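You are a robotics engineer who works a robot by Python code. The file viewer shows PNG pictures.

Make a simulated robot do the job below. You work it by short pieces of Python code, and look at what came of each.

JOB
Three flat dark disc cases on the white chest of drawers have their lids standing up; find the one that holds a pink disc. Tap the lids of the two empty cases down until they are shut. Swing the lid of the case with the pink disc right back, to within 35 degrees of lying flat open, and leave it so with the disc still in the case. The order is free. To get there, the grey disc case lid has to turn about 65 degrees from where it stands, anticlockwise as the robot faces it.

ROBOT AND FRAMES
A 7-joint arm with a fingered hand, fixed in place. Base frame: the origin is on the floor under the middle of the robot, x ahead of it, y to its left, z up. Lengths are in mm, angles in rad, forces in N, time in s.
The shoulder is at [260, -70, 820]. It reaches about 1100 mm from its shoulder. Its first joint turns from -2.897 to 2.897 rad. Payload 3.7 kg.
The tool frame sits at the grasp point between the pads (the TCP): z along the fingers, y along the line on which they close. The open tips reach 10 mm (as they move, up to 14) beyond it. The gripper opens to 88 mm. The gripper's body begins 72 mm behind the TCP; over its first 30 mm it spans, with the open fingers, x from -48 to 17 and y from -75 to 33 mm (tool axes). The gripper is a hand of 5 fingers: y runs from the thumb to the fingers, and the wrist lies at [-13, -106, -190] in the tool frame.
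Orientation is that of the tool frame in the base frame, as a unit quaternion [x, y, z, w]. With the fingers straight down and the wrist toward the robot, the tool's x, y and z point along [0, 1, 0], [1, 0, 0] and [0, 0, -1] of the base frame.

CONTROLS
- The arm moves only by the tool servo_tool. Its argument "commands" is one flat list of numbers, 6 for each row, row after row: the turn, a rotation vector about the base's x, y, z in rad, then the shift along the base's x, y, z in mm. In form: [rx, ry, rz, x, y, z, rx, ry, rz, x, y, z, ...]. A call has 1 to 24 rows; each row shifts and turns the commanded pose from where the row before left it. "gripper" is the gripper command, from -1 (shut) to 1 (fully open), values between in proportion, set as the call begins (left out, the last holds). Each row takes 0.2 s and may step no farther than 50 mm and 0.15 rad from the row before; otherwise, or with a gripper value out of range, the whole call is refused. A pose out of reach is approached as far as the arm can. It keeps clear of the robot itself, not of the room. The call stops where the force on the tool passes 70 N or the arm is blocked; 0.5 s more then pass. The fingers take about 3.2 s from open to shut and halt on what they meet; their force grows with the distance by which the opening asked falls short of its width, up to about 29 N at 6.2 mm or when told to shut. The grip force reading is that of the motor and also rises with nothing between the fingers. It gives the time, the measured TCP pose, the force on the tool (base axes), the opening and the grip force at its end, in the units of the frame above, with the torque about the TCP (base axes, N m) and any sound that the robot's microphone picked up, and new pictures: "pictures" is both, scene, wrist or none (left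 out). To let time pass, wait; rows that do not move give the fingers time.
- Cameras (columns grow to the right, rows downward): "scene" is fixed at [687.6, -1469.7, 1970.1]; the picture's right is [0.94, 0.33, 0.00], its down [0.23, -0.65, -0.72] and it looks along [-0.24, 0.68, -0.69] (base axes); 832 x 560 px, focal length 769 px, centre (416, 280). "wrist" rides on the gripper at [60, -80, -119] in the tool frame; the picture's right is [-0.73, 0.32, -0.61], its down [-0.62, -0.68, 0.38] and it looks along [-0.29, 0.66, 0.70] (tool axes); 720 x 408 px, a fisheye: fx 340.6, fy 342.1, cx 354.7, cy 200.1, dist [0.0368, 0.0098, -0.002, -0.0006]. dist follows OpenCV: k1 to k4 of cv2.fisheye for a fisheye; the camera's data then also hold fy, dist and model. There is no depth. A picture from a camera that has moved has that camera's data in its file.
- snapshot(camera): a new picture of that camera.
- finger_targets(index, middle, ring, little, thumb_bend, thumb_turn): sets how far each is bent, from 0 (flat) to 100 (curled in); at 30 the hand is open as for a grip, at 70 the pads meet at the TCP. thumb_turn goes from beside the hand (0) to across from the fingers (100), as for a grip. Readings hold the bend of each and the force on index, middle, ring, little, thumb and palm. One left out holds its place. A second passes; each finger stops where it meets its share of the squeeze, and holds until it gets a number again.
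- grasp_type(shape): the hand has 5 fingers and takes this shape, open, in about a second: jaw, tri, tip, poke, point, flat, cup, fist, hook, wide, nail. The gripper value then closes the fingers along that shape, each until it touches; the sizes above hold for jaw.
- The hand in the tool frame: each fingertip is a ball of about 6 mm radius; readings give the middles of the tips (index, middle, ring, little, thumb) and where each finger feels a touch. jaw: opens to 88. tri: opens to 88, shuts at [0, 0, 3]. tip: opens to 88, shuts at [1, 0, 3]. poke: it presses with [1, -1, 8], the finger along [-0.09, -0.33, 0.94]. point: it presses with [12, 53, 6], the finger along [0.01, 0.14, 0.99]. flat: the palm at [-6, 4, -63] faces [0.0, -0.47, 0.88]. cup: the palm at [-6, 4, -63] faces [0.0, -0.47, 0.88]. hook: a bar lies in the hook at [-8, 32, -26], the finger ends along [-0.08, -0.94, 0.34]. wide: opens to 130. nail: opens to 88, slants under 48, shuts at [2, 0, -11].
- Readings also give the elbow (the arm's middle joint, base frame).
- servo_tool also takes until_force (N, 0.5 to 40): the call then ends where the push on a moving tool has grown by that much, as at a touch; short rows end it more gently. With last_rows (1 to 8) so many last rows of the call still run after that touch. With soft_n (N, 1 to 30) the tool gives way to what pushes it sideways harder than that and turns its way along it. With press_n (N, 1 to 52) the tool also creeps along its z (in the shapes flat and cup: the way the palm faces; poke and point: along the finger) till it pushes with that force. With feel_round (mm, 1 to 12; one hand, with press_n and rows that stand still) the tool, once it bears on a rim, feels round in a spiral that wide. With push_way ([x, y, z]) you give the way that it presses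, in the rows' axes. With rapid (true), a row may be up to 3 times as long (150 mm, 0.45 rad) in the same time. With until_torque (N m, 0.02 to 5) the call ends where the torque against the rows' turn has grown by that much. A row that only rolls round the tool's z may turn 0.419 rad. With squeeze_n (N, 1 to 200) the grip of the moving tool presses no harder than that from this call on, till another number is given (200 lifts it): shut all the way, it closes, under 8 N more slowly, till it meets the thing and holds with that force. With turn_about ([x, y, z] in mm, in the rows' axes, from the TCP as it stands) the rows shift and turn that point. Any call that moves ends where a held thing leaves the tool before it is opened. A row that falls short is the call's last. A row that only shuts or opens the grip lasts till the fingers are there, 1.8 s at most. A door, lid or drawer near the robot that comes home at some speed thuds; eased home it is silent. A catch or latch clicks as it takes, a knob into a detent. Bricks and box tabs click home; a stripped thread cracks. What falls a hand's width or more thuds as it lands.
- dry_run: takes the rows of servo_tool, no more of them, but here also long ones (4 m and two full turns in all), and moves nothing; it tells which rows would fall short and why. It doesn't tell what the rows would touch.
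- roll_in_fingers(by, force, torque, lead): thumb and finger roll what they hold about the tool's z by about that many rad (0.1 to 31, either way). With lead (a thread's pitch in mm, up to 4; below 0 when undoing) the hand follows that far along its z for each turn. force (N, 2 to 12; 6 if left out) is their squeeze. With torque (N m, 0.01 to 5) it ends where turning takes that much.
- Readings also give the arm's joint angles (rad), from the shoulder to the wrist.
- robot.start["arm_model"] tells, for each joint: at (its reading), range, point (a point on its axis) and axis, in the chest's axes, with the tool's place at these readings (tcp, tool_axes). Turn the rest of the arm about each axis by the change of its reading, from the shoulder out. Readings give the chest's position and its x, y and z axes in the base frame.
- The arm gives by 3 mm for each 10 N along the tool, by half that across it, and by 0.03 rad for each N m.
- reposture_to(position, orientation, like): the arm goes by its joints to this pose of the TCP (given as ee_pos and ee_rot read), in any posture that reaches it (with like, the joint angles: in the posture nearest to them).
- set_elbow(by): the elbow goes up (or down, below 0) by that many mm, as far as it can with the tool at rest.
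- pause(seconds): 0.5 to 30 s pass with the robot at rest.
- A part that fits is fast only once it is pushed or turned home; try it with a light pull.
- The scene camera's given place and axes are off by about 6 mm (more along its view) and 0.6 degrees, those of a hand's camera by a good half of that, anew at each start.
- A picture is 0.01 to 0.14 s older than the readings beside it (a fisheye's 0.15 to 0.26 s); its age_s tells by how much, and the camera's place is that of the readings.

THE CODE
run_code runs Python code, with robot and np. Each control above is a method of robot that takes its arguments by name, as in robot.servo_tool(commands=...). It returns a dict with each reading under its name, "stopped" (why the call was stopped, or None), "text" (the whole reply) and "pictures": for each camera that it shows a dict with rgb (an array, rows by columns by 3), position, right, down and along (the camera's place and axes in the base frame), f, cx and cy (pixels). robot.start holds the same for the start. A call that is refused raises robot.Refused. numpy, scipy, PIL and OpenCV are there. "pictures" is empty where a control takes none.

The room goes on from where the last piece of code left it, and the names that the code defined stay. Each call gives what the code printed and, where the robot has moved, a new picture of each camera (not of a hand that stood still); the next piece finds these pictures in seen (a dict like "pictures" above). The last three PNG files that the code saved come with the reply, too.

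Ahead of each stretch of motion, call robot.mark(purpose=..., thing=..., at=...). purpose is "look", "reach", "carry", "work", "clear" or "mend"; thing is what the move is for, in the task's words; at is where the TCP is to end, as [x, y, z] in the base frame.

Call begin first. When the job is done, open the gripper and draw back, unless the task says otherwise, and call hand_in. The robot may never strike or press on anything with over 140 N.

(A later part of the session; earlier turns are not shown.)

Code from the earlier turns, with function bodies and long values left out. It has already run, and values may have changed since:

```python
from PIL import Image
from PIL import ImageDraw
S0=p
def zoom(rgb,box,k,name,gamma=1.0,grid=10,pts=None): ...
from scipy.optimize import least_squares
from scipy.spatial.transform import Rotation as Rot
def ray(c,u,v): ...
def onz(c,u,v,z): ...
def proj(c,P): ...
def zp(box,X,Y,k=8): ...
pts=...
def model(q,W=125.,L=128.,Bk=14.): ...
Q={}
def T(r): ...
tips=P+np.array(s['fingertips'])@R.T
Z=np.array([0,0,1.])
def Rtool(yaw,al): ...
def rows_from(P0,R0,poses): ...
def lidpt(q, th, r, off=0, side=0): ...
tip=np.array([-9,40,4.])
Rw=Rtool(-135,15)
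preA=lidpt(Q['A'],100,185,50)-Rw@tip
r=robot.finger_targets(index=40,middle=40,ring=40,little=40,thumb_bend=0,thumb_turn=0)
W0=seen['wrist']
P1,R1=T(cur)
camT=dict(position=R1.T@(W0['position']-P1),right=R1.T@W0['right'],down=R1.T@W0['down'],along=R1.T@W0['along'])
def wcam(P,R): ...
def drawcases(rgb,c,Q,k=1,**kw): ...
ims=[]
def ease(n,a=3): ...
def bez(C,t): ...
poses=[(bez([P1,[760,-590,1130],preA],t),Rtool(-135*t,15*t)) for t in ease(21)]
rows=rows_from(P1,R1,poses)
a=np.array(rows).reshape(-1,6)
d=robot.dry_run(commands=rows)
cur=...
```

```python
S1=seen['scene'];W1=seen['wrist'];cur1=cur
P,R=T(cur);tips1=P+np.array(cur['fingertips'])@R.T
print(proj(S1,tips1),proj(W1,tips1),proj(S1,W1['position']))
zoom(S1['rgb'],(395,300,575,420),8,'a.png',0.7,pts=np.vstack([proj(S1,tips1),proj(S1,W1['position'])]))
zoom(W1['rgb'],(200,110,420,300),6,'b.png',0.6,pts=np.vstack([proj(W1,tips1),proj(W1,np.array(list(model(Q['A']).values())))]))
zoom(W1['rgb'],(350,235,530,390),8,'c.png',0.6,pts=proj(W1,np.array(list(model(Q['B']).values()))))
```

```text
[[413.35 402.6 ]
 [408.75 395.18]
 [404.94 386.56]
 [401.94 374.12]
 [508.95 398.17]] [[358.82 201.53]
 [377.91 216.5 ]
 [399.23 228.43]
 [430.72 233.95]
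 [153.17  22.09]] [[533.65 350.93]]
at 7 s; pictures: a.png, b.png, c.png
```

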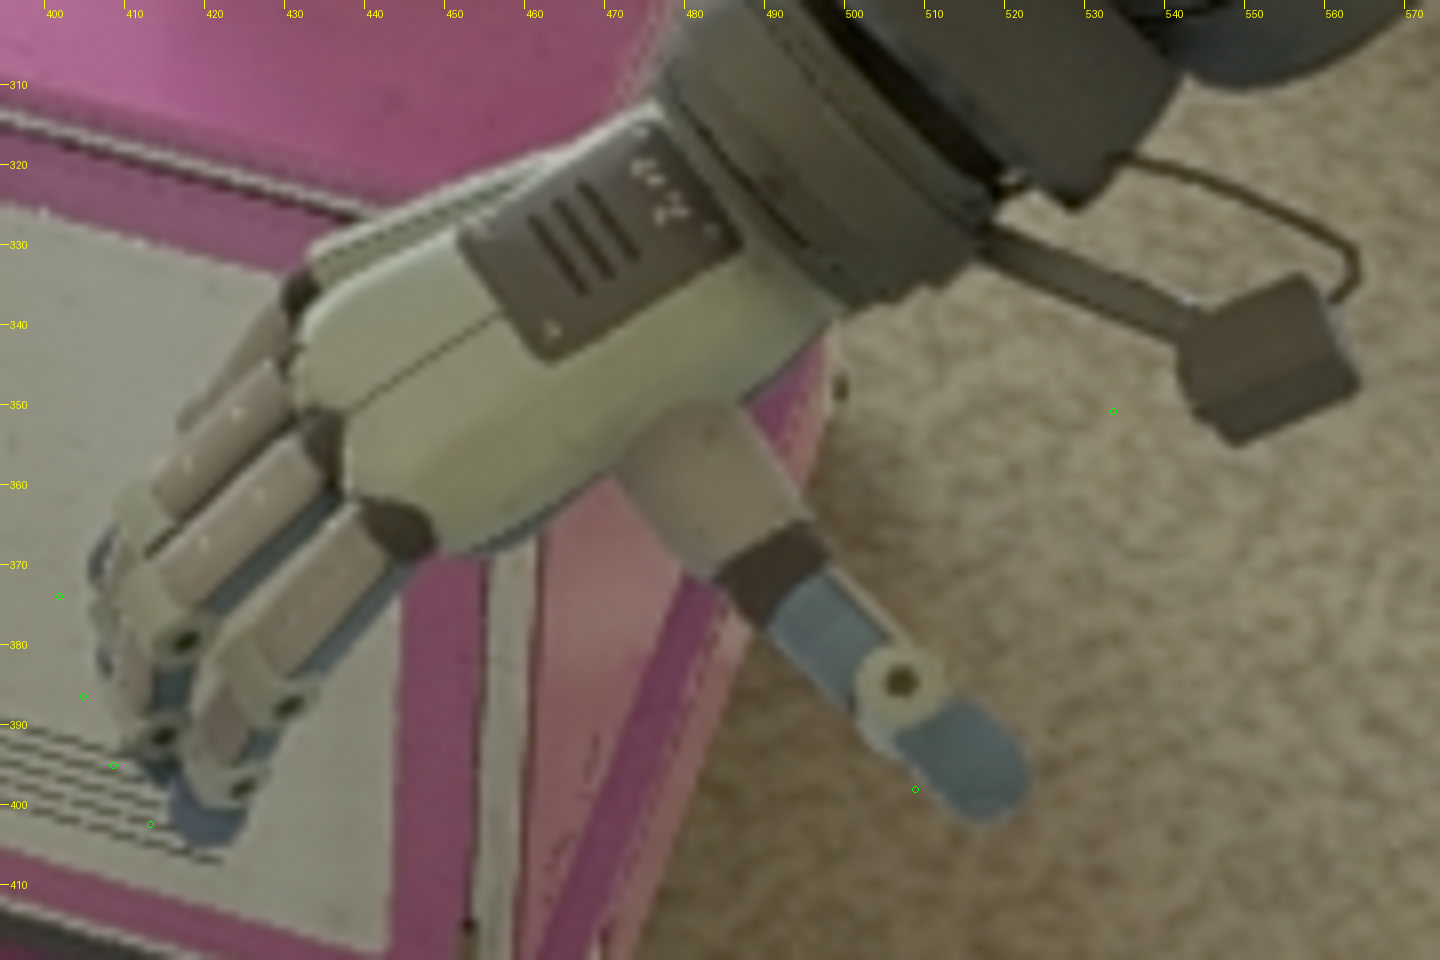

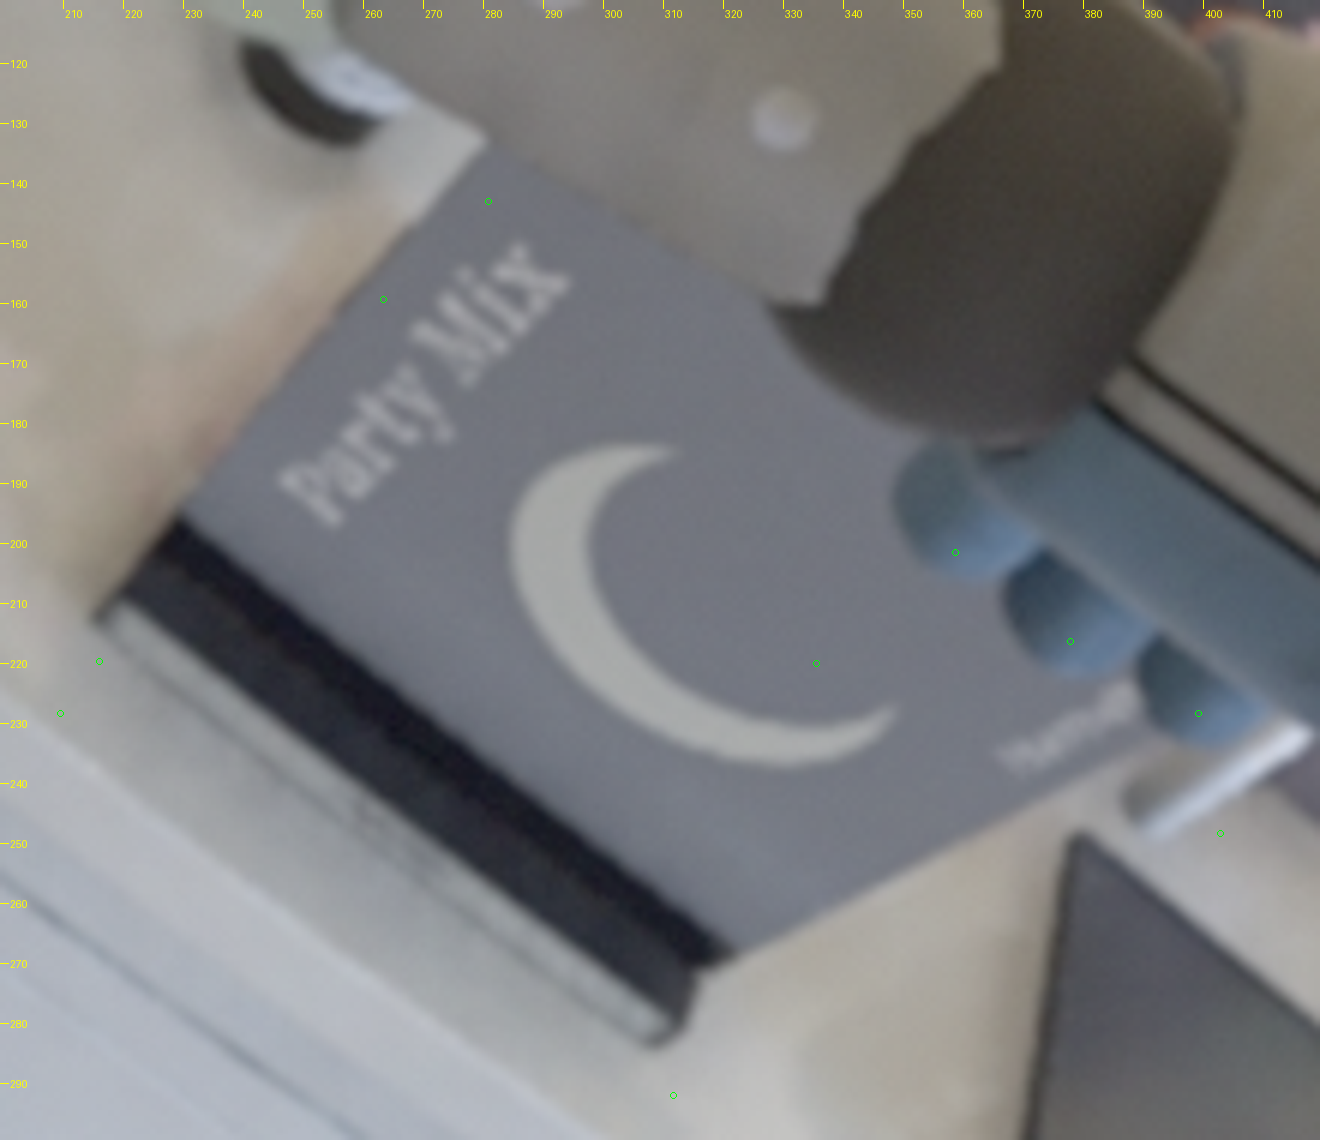

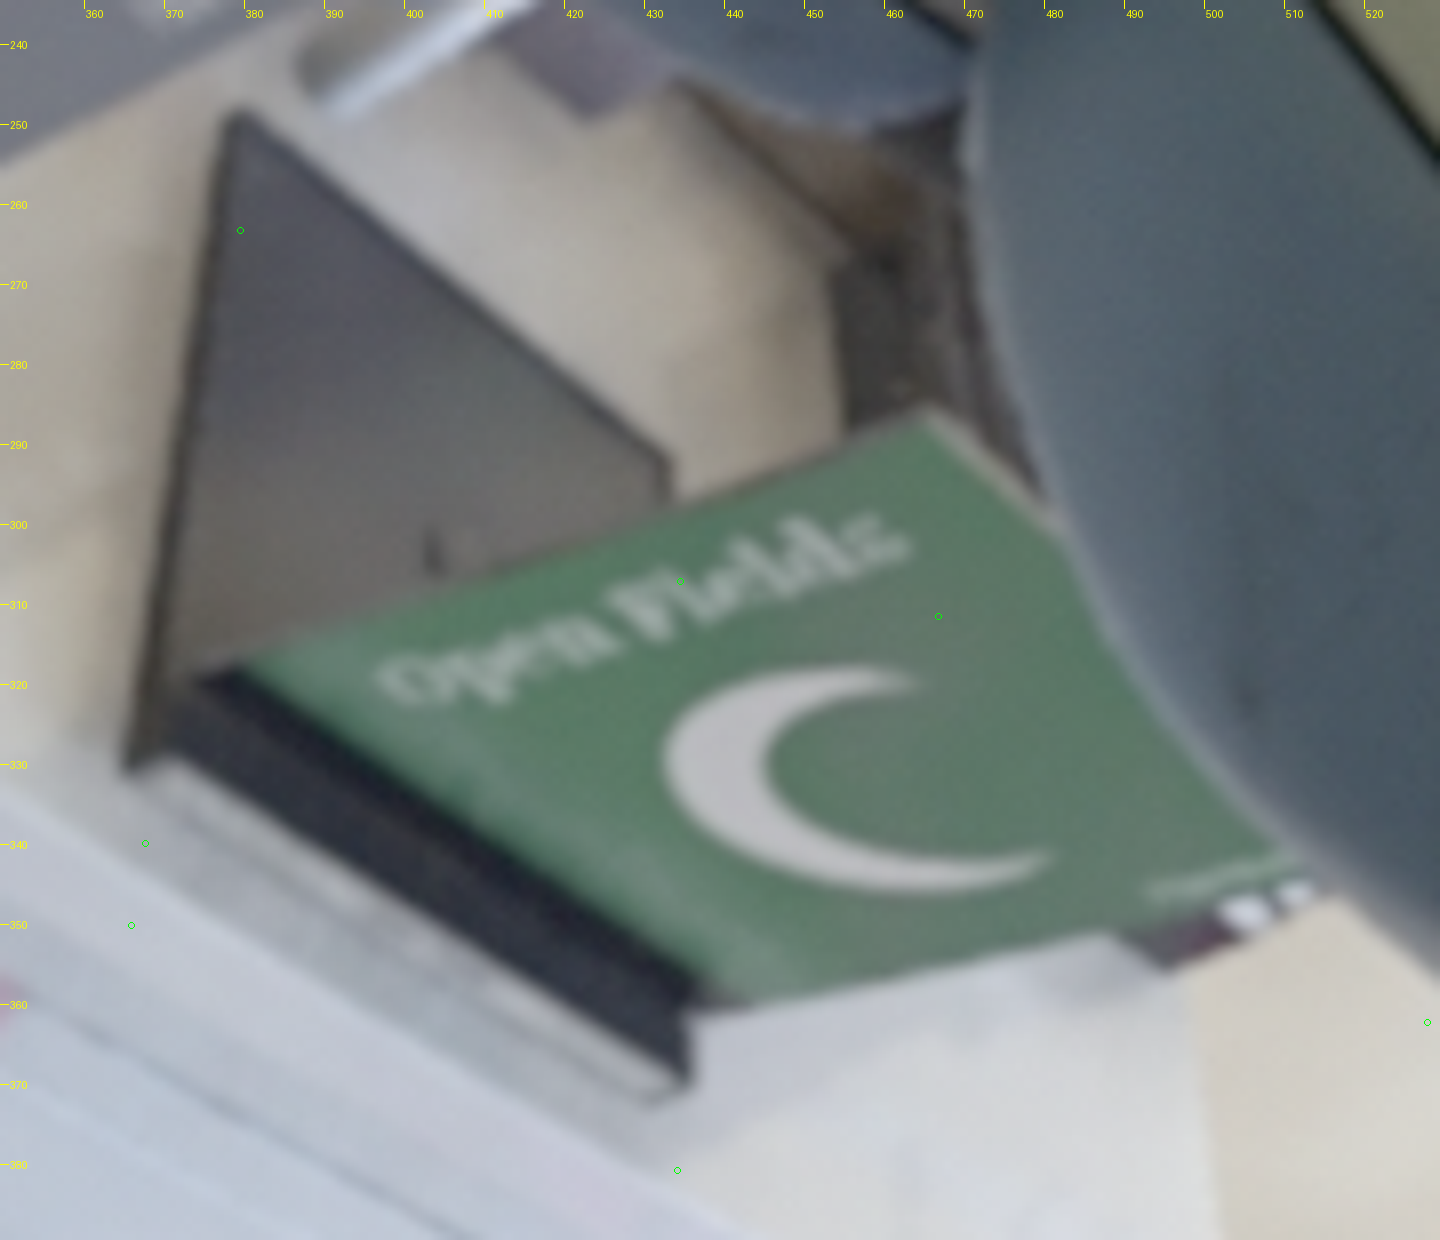

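```python
def adj(c,d):
    # d: shift (camera axes, mm) and turn (camera axes, rad)
    A=np.c_[c['right'],c['down'],c['along']];A2=A@Rot.from_rotvec(d[3:6]).as_matrix()
    o=dict(c);o['position']=c['position']+A@d[:3];o['right'],o['down'],o['along']=A2.T;return o
tipobsS=[(tips[4],(687.5,209.8)),(tips[2],(744.3,228.5)),(tips1[0],(420.7,400.6)),(tips1[4],(517,396.3))]
tipobsW=[(W1,tips1[0],(360.5,195)),(W1,tips1[1],(379,211)),(W1,tips1[2],(400.5,223))]
b1=(200,110);b2=(350,235)
wobs=[(W1,'A','br',zp(b1,118,592,6)),(W1,'A','bl',zp(b1,688,1020,6)),(W1,'A','hr',zp(b1,163,532,6)),(W1,'A','hl',zp(b1,700,970,6)),
      (W1,'B','fr',zp(b2,243,108)),(W1,'B','fl',zp(b2,675,458)),(W1,'B','tr',zp(b2,925,410)),(W1,'B','bl',zp(b2,695,1085)),(W1,'B','br',zp(b2,160,745)),(W1,'B','hl',zp(b2,690,1012))]
def model2(q,W,L,Bk):
    M=model(q,W,L,Bk);M['bl']=M['br']+M['hl']-M['hr'];return M
def unpack(x):
    return x[:6],x[6:12],{n:np.r_[x[12+5*i:17+5*i],x[30]] for i,n in enumerate('ABC')},x[27:30]
def res(x):
    ds,dw,QQ,dim=unpack(x);S=adj(S0,ds);o=[]
    o+=list(ds[:3]/np.array([4,4,7]))+list(ds[3:]/0.008)+list(dw[:3]/2.5)+list(dw[3:]/0.005)
    for Pt,uv in tipobsS:o+=list((proj(S,Pt)[0]-uv)/0.8)
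    for c,Pt,uv in tipobsW:o+=list((proj(adj(c,dw),Pt)[0]-uv)/2.5)
    M={n:model2(QQ[n],*dim) for n in 'ABC'}
    for n in 'ABC':
        for k,uv in pts[n].items():o+=list((proj(S,M[n][k])[0]-uv)/0.6)
    for c,n,k,uv in wobs:o+=list((proj(adj(c,dw),M[n][k])[0]-uv)/1.5)
    o+=[(QQ['A'][2]-QQ['B'][2])/0.5,(dim[0]-125)/5]
    return np.array(o)
x0=np.r_[np.zeros(12),Q['A'][:5],Q['B'][:5],Q['C'][:5],125,128,14,134]
r=least_squares(res,x0,x_scale='jac');ds,dw,Q2,dim=unpack(r.x);xs=r.x
sd=np.sqrt(np.diag(np.linalg.inv(r.jac.T@r.jac)))
print(ds[:3],np.degrees(ds[3:]),dw[:3],np.degrees(dw[3:]),dim)
for n in 'ABC':print(n,Q2[n][:3],np.degrees(Q2[n][3:5]),Q2[n][5])
print(sd[12:]);print(r.fun)
```

```text
[-3.53  0.48  1.61] [-0.16 -0.38 -0.1 ] [-1.14  2.58 -4.87] [-0.11  0.15 -0.19] [122.66 126.31  13.48]
A [ 401.45 -928.05  969.48] [ 45.02 100.02] 132.2491770174751
B [ 261.38 -773.1   969.31] [44.97 99.92] 132.2491770174751
C [  38.52 -709.7  1008.5 ] [ 44.49 100.23] 132.2491770174751
[1.36 1.07 1.78 0.   0.01 2.01 1.3  1.81 0.   0.01 4.61 4.13 5.43 0.01 0.01 0.79 0.79 0.63 0.97]
[-0.88  0.12  0.23 -0.34 -0.84 -0.22 -0.46  1.03 -1.95 -0.39  0.52 -0.67  0.67  0.03 -0.29 -0.32  0.25 -0.42 -0.14 -0.25 -0.22  0.42 -0.22 -0.07
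 -0.53 -0.17  0.14 -0.1  -0.11 -0.65 -0.8   1.38 -0.44 -0.1   0.63  0.12  0.02  0.25 -0.27 -1.03  0.35  0.29 -0.01  0.2   0.27  0.14 -0.13 -0.63
 -0.27  0.12  0.18  0.44  0.01  0.43 -0.1   0.18  0.07 -0.87  0.34  0.61 -0.16 -0.45 -0.32 -0.61 -0.7  -0.07  0.83  1.1  -0.18 -0.5  -0.53  0.44
 -1.15  1.    0.14 -0.06  1.12 -0.95  0.73 -0.51  1.62  0.1  -0.6   0.06  0.04  0.34 -0.14  0.26  0.34 -0.47]
at 7 s; pictures: none, as the robot has not moved
```

```python
tip=np.array([-9,38.7,3.4])
cmdP,cmdR=preA.copy(),Rw.copy()
def go(poses,purpose,thing,check=True,**kw):
    global cmdP,cmdR,cur
    rows=rows_from(cmdP,cmdR,poses)
    if check:
        d=robot.dry_run(commands=rows)
        if not d['text'].startswith('every row'):
            print('NOT MOVED',d['text']);return None
    robot.mark(purpose=purpose,thing=thing,at=[float(v) for v in poses[-1][0]])
    cur=robot.servo_tool(commands=rows,**kw)
    if cur['stopped']: cmdP,cmdR=T(cur)
    else: cmdP,cmdR=poses[-1]
    print(cur['text']);print('aim',poses[-1][0]);return cur
qA=Q2['A']
t0=cmdP+cmdR@tip
C=[t0,lidpt(qA,100,175,0),lidpt(qA,100,165,-35),lidpt(qA,100,114,-22)]
path=[bez(C,t) for t in ease(9,2)]
def inlid(q,P,th=100):
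    o=q[:3];return np.array([(P-o)@(lidpt(q,th,1)-o),(P-o)@(lidpt(q,th,0,1)-o),(P-o)@(lidpt(q,th,0,0,1)-o)])
print(np.array([inlid(qA,w) for w in path]))
go([(w-Rw@tip,Rw) for w in path],"reach","lid of the case with the pink disc")
```

```text
[[176.69  56.99  -4.62]
 [175.58  39.81  -3.37]
 [172.57  17.51  -1.95]
 [167.43  -0.39  -1.  ]
 [159.58 -13.58  -0.42]
 [148.44 -21.78  -0.12]
 [133.44 -24.68  -0.02]
 [121.01 -23.53  -0.  ]
 [114.   -22.    -0.  ]]
NOT MOVED would fall short: row 4 (row 4: the arm is stretched; short by 9.0 mm and 0.0 rad; another posture of the arm reaches the last pose)
fingertips at the last pose, as now bent (base frame): [[410.0, -939.0, 1085.0], [400.0, -929.0, 1086.0], [391.0, -918.0, 1089.0], [383.0, -908.0, 1101.0], [536.0, -933.0, 1141.0]]
at 7 s; pictures: scene, wrist
```

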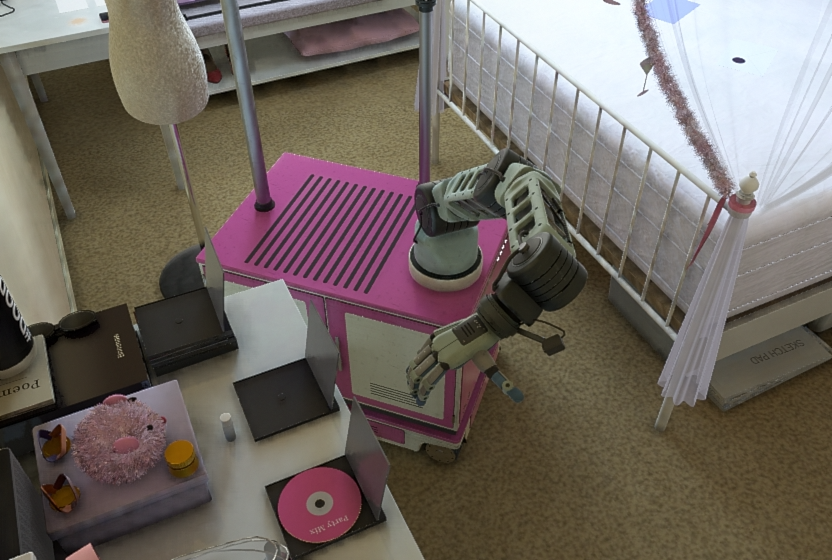

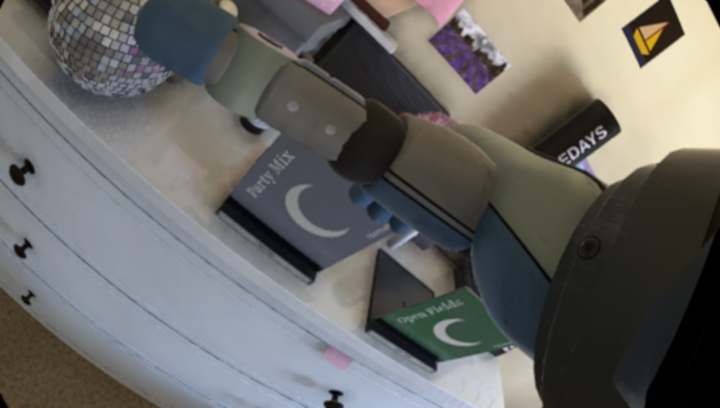

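```python
sh=np.array([261,-71,821.]);wr=np.array([-13,-106,-190.])
print('now',np.linalg.norm(cmdP+cmdR@wr-sh),[round(np.linalg.norm(w-Rw@tip+Rw@wr-sh)) for w in path])
def hop(yaw,al,side):
    C=[t0,lidpt(qA,100,170,0,side),lidpt(qA,100,162,-33,side),lidpt(qA,100,114,-20,side)]
    out=[]
    for t in ease(9,2):
        u=min(1,t/0.6);R=Rtool(-135+(yaw+135)*u,15+(al-15)*u);out.append((bez(C,t)-R@tip,R))
    return out
for v in[(-135,24,-8),(-130,24,-8),(-127,24,-8),(-130,27,-10)]:
    ps=hop(*v);print(v,[round(np.linalg.norm(P+R@wr-sh)) for P,R in ps],robot.dry_run(commands=rows_from(cmdP,cmdR,ps))['text'][:90])
```

```text
now 863.3579294237322 [867, 874, 882, 888, 890, 889, 884, 878, 875]
(-135, 24, -8) [864, 865, 866, 864, 861, 858, 853, 848, 845] every row is in reach
fingertips at the last pose, as now bent (base frame): [[405.0, -932
(-130, 24, -8) [863, 862, 859, 854, 847, 844, 839, 834, 830] every row is in reach
fingertips at the last pose, as now bent (base frame): [[406.0, -931
(-127, 24, -8) [862, 860, 855, 848, 839, 836, 831, 825, 822] every row is in reach
fingertips at the last pose, as now bent (base frame): [[407.0, -930
(-130, 27, -10) [862, 860, 854, 847, 838, 834, 830, 824, 821] every row is in reach
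fingertips at the last pose, as now bent (base frame): [[405.0, -930
at 7 s; pictures: scene, wrist
```

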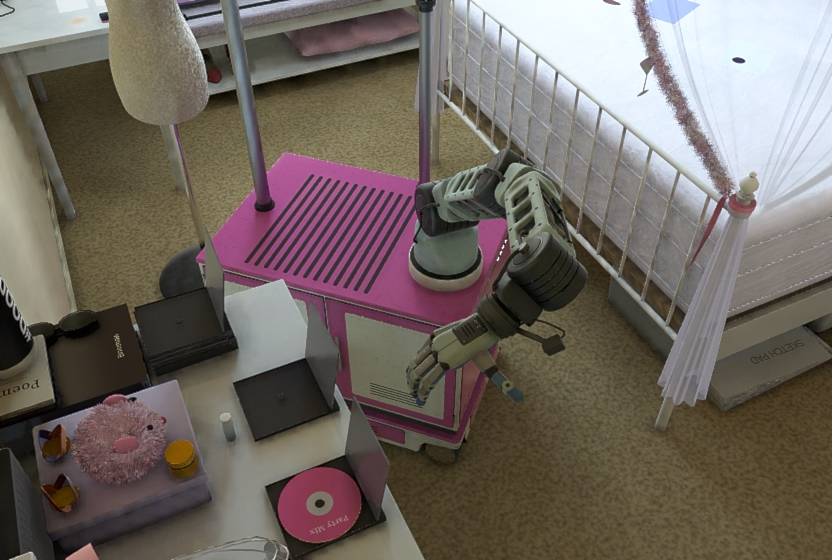

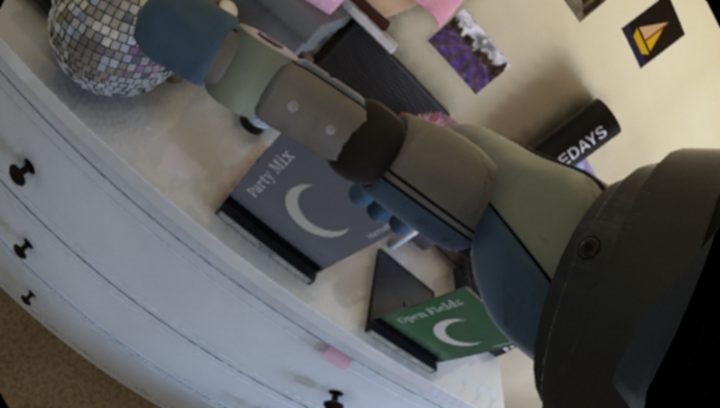

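```python
go(hop(-132,24,-8),"reach","lid of the case with the pink disc",pictures="both")
zoom(cur['pictures']['scene']['rgb'],(255,340,525,560),5,'a.png',0.7)
```

```text
time: 8.9
ee_pos: [426.0, -900.7, 1071.8]
ee_rot: [0.912, -0.352, -0.075, 0.197]
force: [-0.3, -0.2, 0.0]
torque: [0.05, -0.01, 0.01]
width: 124.0
gripper_force: 0.1
shape: fingers
bend: [40.0, 40.0, 40.0, 39.0, 4.0, 0.0]
finger forces: [0.0, 0.0, 0.1, 0.1, 0.0, 0.0]
fingertips: [[4.3, 38.3, 3.6], [-9.4, 38.8, 3.2], [-22.6, 39.2, -0.3], [-35.7, 40.5, -11.8], [89.9, -37.2, -75.7]]
joint angles: [0.86, 0.798, -0.843, 0.853, -0.319, 1.007, 1.073]
elbow: [468.8, -358.1, 1126.0]
joints allow a turn about the tool's z of: [0.349, -1.92]
chest position: [261.5, -1.6, 820.7]
chest axes: [[1.0, -0.0001, -0.001], [0.0001, 1.0, 0.0016], [0.001, -0.0016, 1.0]]
aim [ 427.14 -901.04 1072.58]
at 9 s; pictures: scene, wrist, a.png
```

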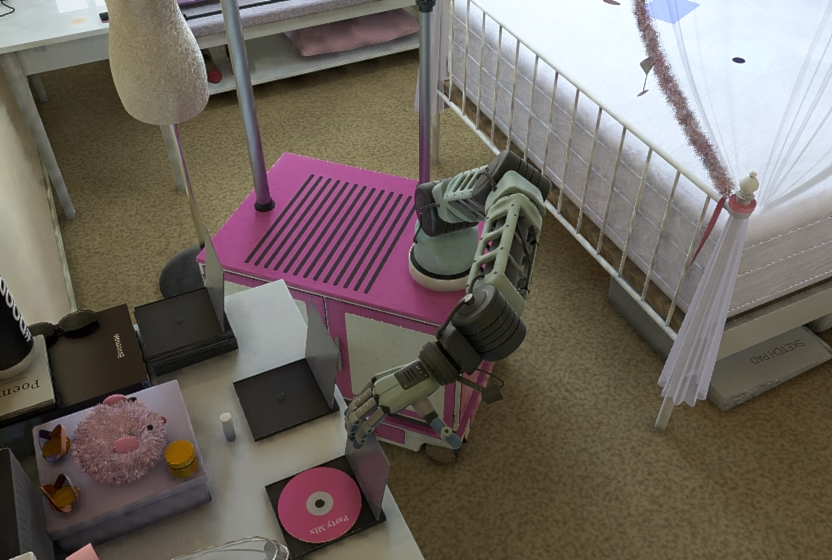

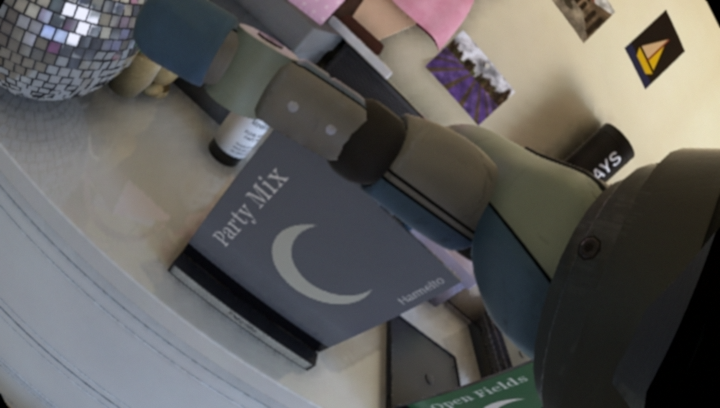

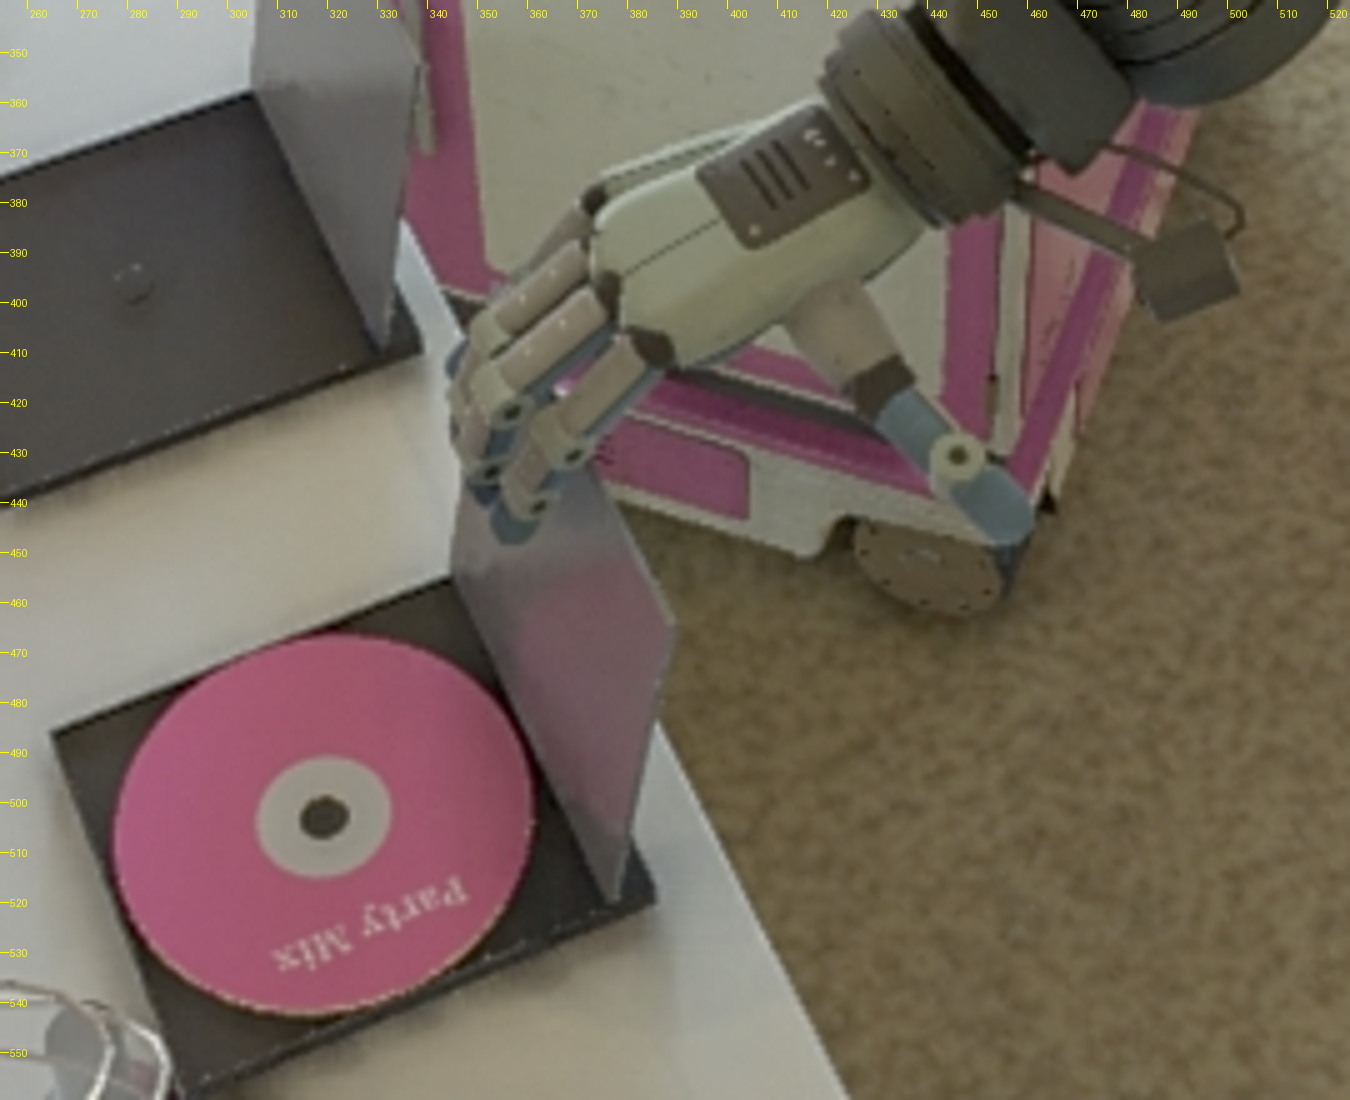

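```python
W2=cur['pictures']['wrist']
RA=cmdR.copy()
ps=[(lidpt(qA,th,114,-7.5,-8)-RA@tip,RA) for th in np.linspace(96,120,11)]
go(ps,"work","lid of the case with the pink disc",until_force=5,pictures="both")
Sc=adj(S0,ds)
zoom(cur['pictures']['scene']['rgb'],(255,340,525,560),5,'a.png',0.7,pts=proj(Sc,np.array(list(model2(np.r_[qA[:4],np.radians(120),qA[5]],*dim).values()))))
```

```text
time: 11.4
ee_pos: [461.4, -865.1, 1058.4]
ee_rot: [0.912, -0.352, -0.075, 0.197]
force: [-0.2, -0.5, 0.2]
torque: [-0.01, -0.03, 0.04]
width: 124.1
gripper_force: 0.1
shape: fingers
bend: [40.0, 40.0, 40.0, 39.0, 3.0, 0.0]
finger forces: [0.0, 0.1, 0.1, 0.1, 0.1, 0.0]
fingertips: [[4.3, 38.3, 3.6], [-9.4, 38.8, 3.2], [-22.6, 39.2, -0.3], [-35.7, 40.5, -11.8], [89.8, -38.7, -75.1]]
joint angles: [0.726, 0.757, -0.894, 0.997, -0.367, 0.984, 1.154]
elbow: [490.5, -321.0, 1141.3]
joints allow a turn about the tool's z of: [0.698, -2.269]
chest position: [261.6, -1.5, 820.7]
chest axes: [[1.0, -0.0001, -0.0011], [0.0001, 1.0, 0.0015], [0.0011, -0.0015, 1.0]]
aim [ 462.76 -865.39 1059.32]
at 11 s; pictures: scene, wrist, a.png
```

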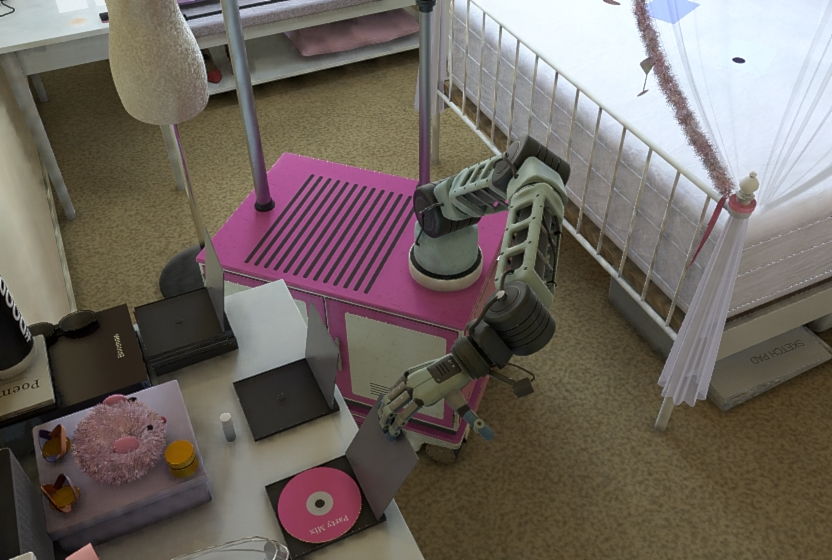

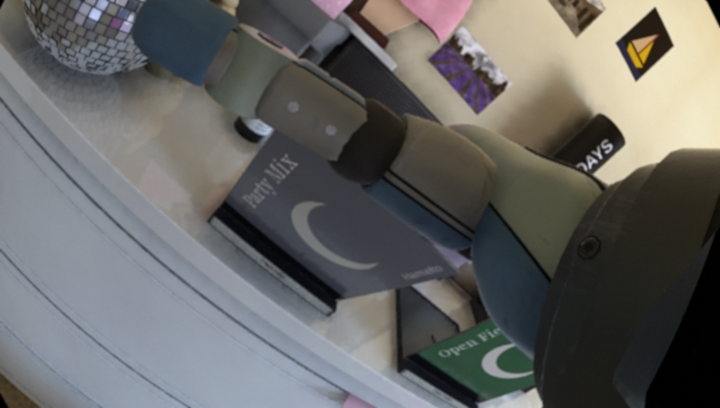

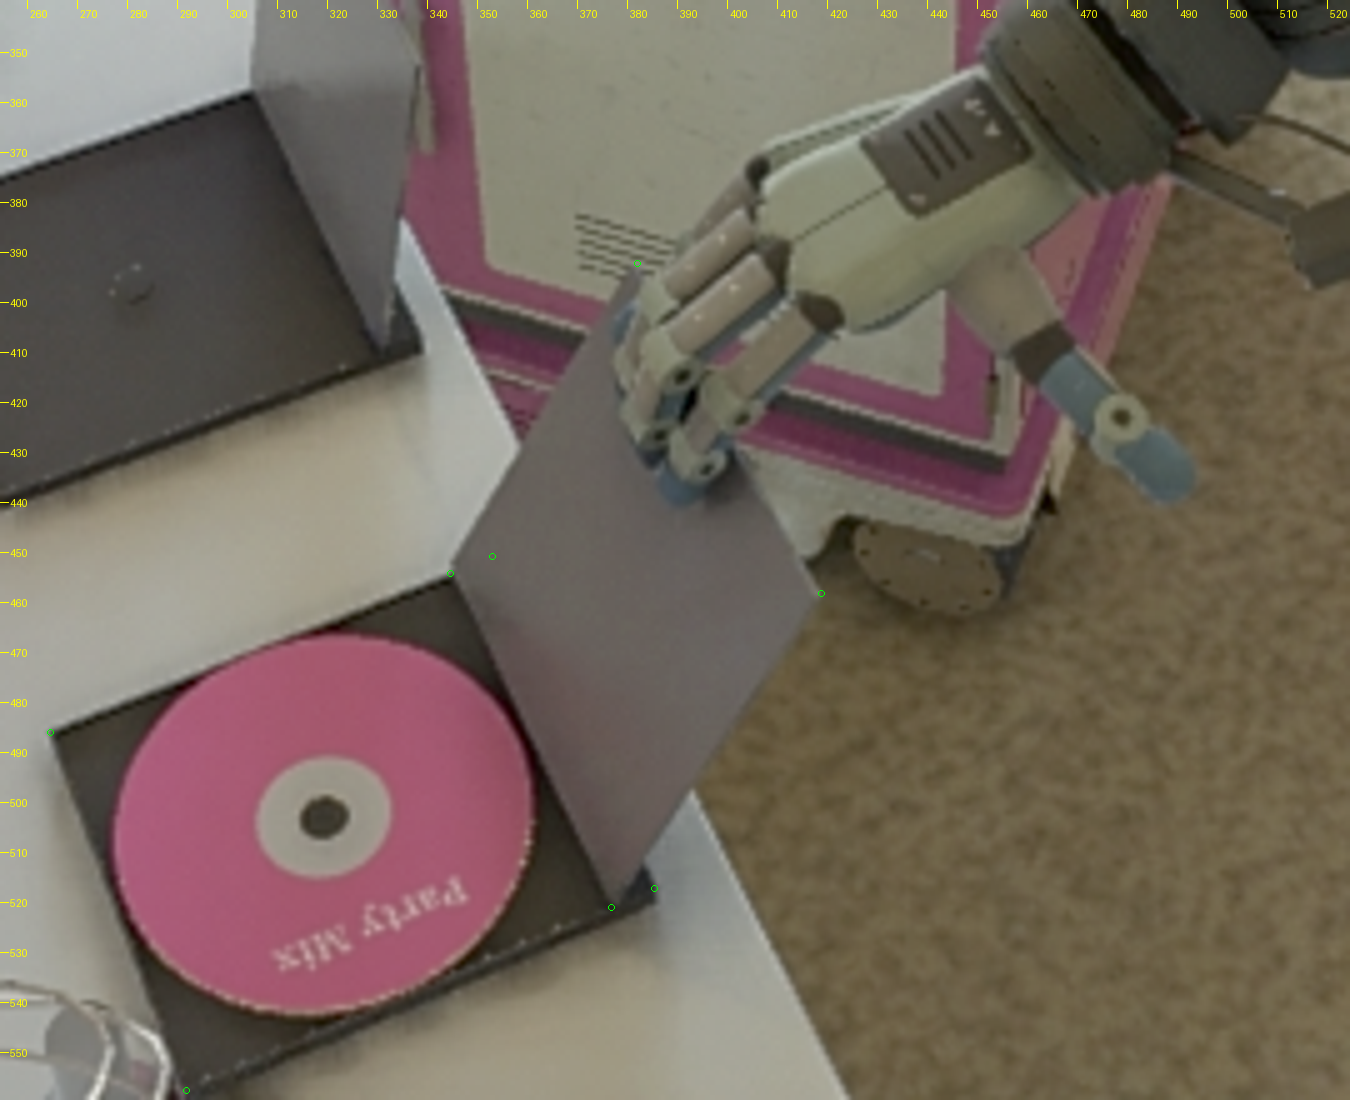

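```python
ps=[(lidpt(qA,th,114,-7.5,-8)-RA@tip,RA) for th in np.linspace(120,163.5,19)[1:]]
go(ps,"work","lid of the case with the pink disc",until_force=4,pictures="both")
zoom(cur['pictures']['scene']['rgb'],(255,340,525,560),5,'a.png',0.7,pts=proj(Sc,np.array(list(model2(np.r_[qA[:4],np.radians(163.5),qA[5]],*dim).values()))))
```

```text
time: 15.5
ee_pos: [503.5, -824.7, 994.7]
ee_rot: [0.912, -0.352, -0.075, 0.197]
force: [0.0, 0.7, 0.0]
torque: [0.03, -0.01, 0.0]
width: 124.5
gripper_force: 0.1
shape: fingers
bend: [40.0, 40.0, 40.0, 39.0, 2.0, 0.0]
finger forces: [0.1, 0.1, 0.1, 0.0, 0.0, 0.0]
fingertips: [[4.3, 38.3, 3.6], [-9.4, 38.8, 3.2], [-22.6, 39.2, -0.3], [-35.7, 40.5, -11.8], [89.8, -38.7, -75.1]]
joint angles: [0.552, 0.761, -0.96, 1.216, -0.421, 0.901, 1.312]
elbow: [532.5, -277.5, 1141.8]
joints allow a turn about the tool's z of: [1.047, -2.793]
chest position: [261.6, -1.4, 820.7]
chest axes: [[1.0, 0.0, -0.0011], [0.0, 1.0, 0.0014], [0.0011, -0.0014, 1.0]]
aim [ 502.82 -825.3   996.41]
at 16 s; pictures: scene, wrist, a.png
```

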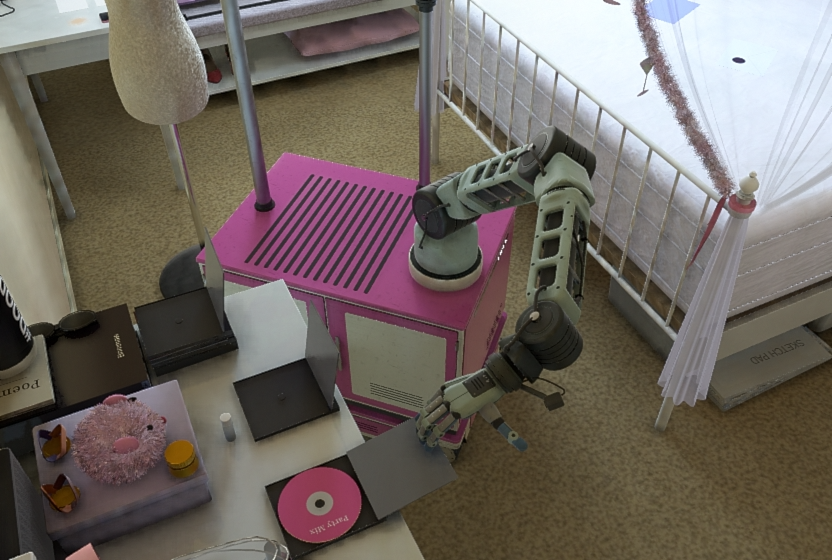

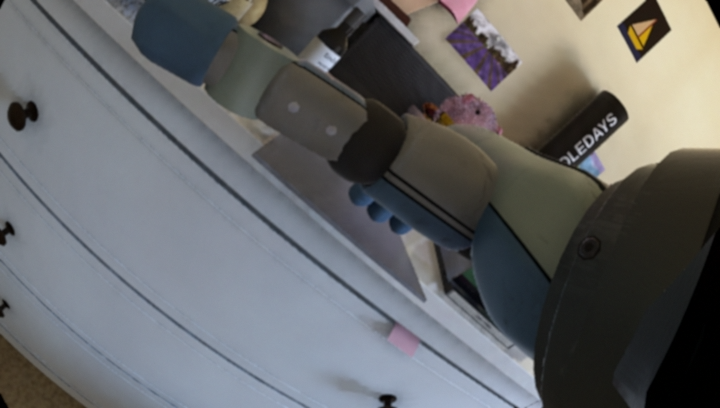

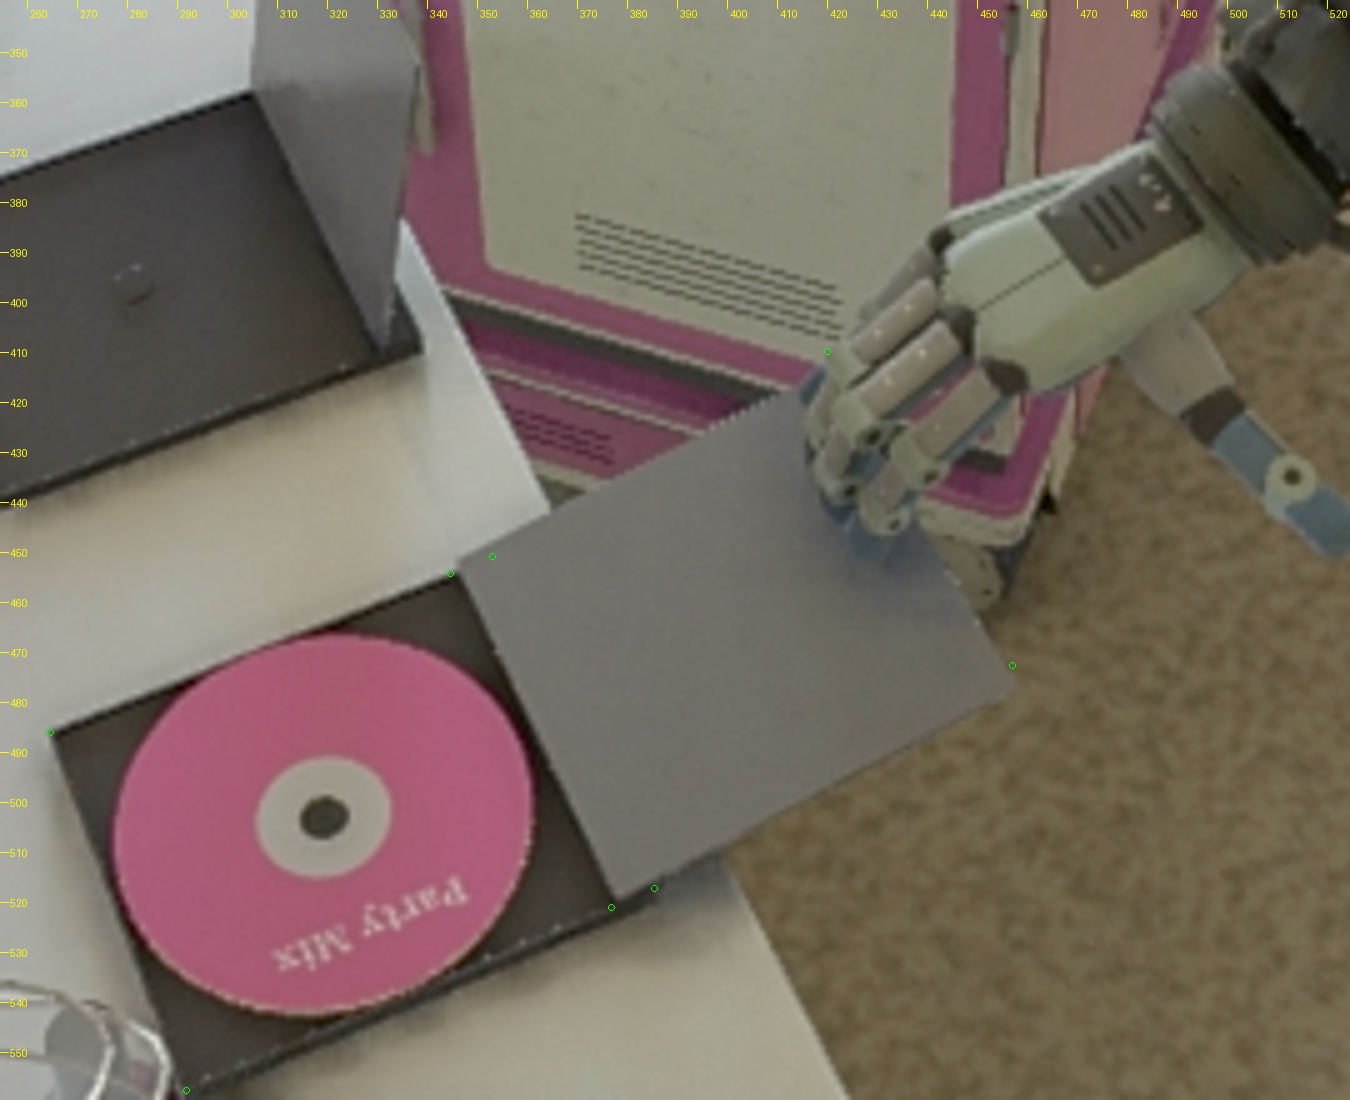

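```python
qB=Q2['B'];bb=np.array([np.cos(qB[3]),np.sin(qB[3]),0]);hh=np.array([bb[1],-bb[0],0])
t0=cmdP+cmdR@tip;e=lidpt(qB,100,102,32,0)
C=[t0,t0+Z*70,e+bb*60+hh*20+Z*10,e]
ps=[]
for t in ease(12,3):
    R=Rtool(-132,24-4*t);ps.append((bez(C,t)-R@tip,R))
print(np.array([inlid(qB,P+R@tip) for P,R in ps]))
go(ps,"reach","lid of the middle empty case",pictures="both")
W3=cur['pictures']['wrist'];S3=cur['pictures']['scene']
drawcases(W3['rgb'],adj(W3,dw),{k:Q2[k] for k in 'BC'},2,W=dim[0],L=dim[1],Bk=dim[2]).save('b.png')
zoom(S3['rgb'],(220,260,500,560),5,'a.png',0.7,pts=proj(Sc,np.array(list(model2(np.r_[qA[:4],np.radians(167),qA[5]],*dim).values()))))
```

```text
[[ 61.52  87.44 200.1 ]
 [ 71.71  85.83 196.95]
 [ 84.69  83.98 187.05]
 [ 97.98  82.07 166.03]
 [107.07  80.05 138.67]
 [112.42  77.15 107.76]
 [114.46  72.57  76.1 ]
 [113.65  65.53  46.51]
 [110.41  55.25  21.8 ]
 [106.67  44.93   8.15]
 [103.65  36.62   2.03]
 [102.    32.     0.  ]]
time: 18.5
ee_pos: [326.3, -715.4, 1053.9]
ee_rot: [0.92, -0.351, -0.063, 0.163]
force: [-1.0, -0.7, -1.1]
torque: [0.0, 0.0, -0.04]
width: 124.4
gripper_force: 0.0
shape: fingers
bend: [40.0, 40.0, 40.0, 39.0, 2.0, 0.0]
finger forces: [0.0, 0.0, 0.0, 0.0, 0.0, 0.0]
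fingertips: [[4.3, 38.3, 3.6], [-9.4, 38.8, 3.2], [-22.6, 39.2, -0.3], [-35.7, 40.5, -11.8], [89.8, -38.7, -75.1]]
joint angles: [0.38, 0.358, -1.14, 1.655, -0.634, 0.75, 1.265]
elbow: [413.1, -173.1, 1250.2]
joints allow a turn about the tool's z of: [1.92, -3.491]
chest position: [261.5, -1.2, 820.7]
chest axes: [[1.0, 0.0, -0.0009], [0.0, 1.0, 0.0011], [0.0009, -0.0011, 1.0]]
aim [ 328.01 -716.45 1054.16]
at 19 s; pictures: scene, wrist, b.png, a.png
```

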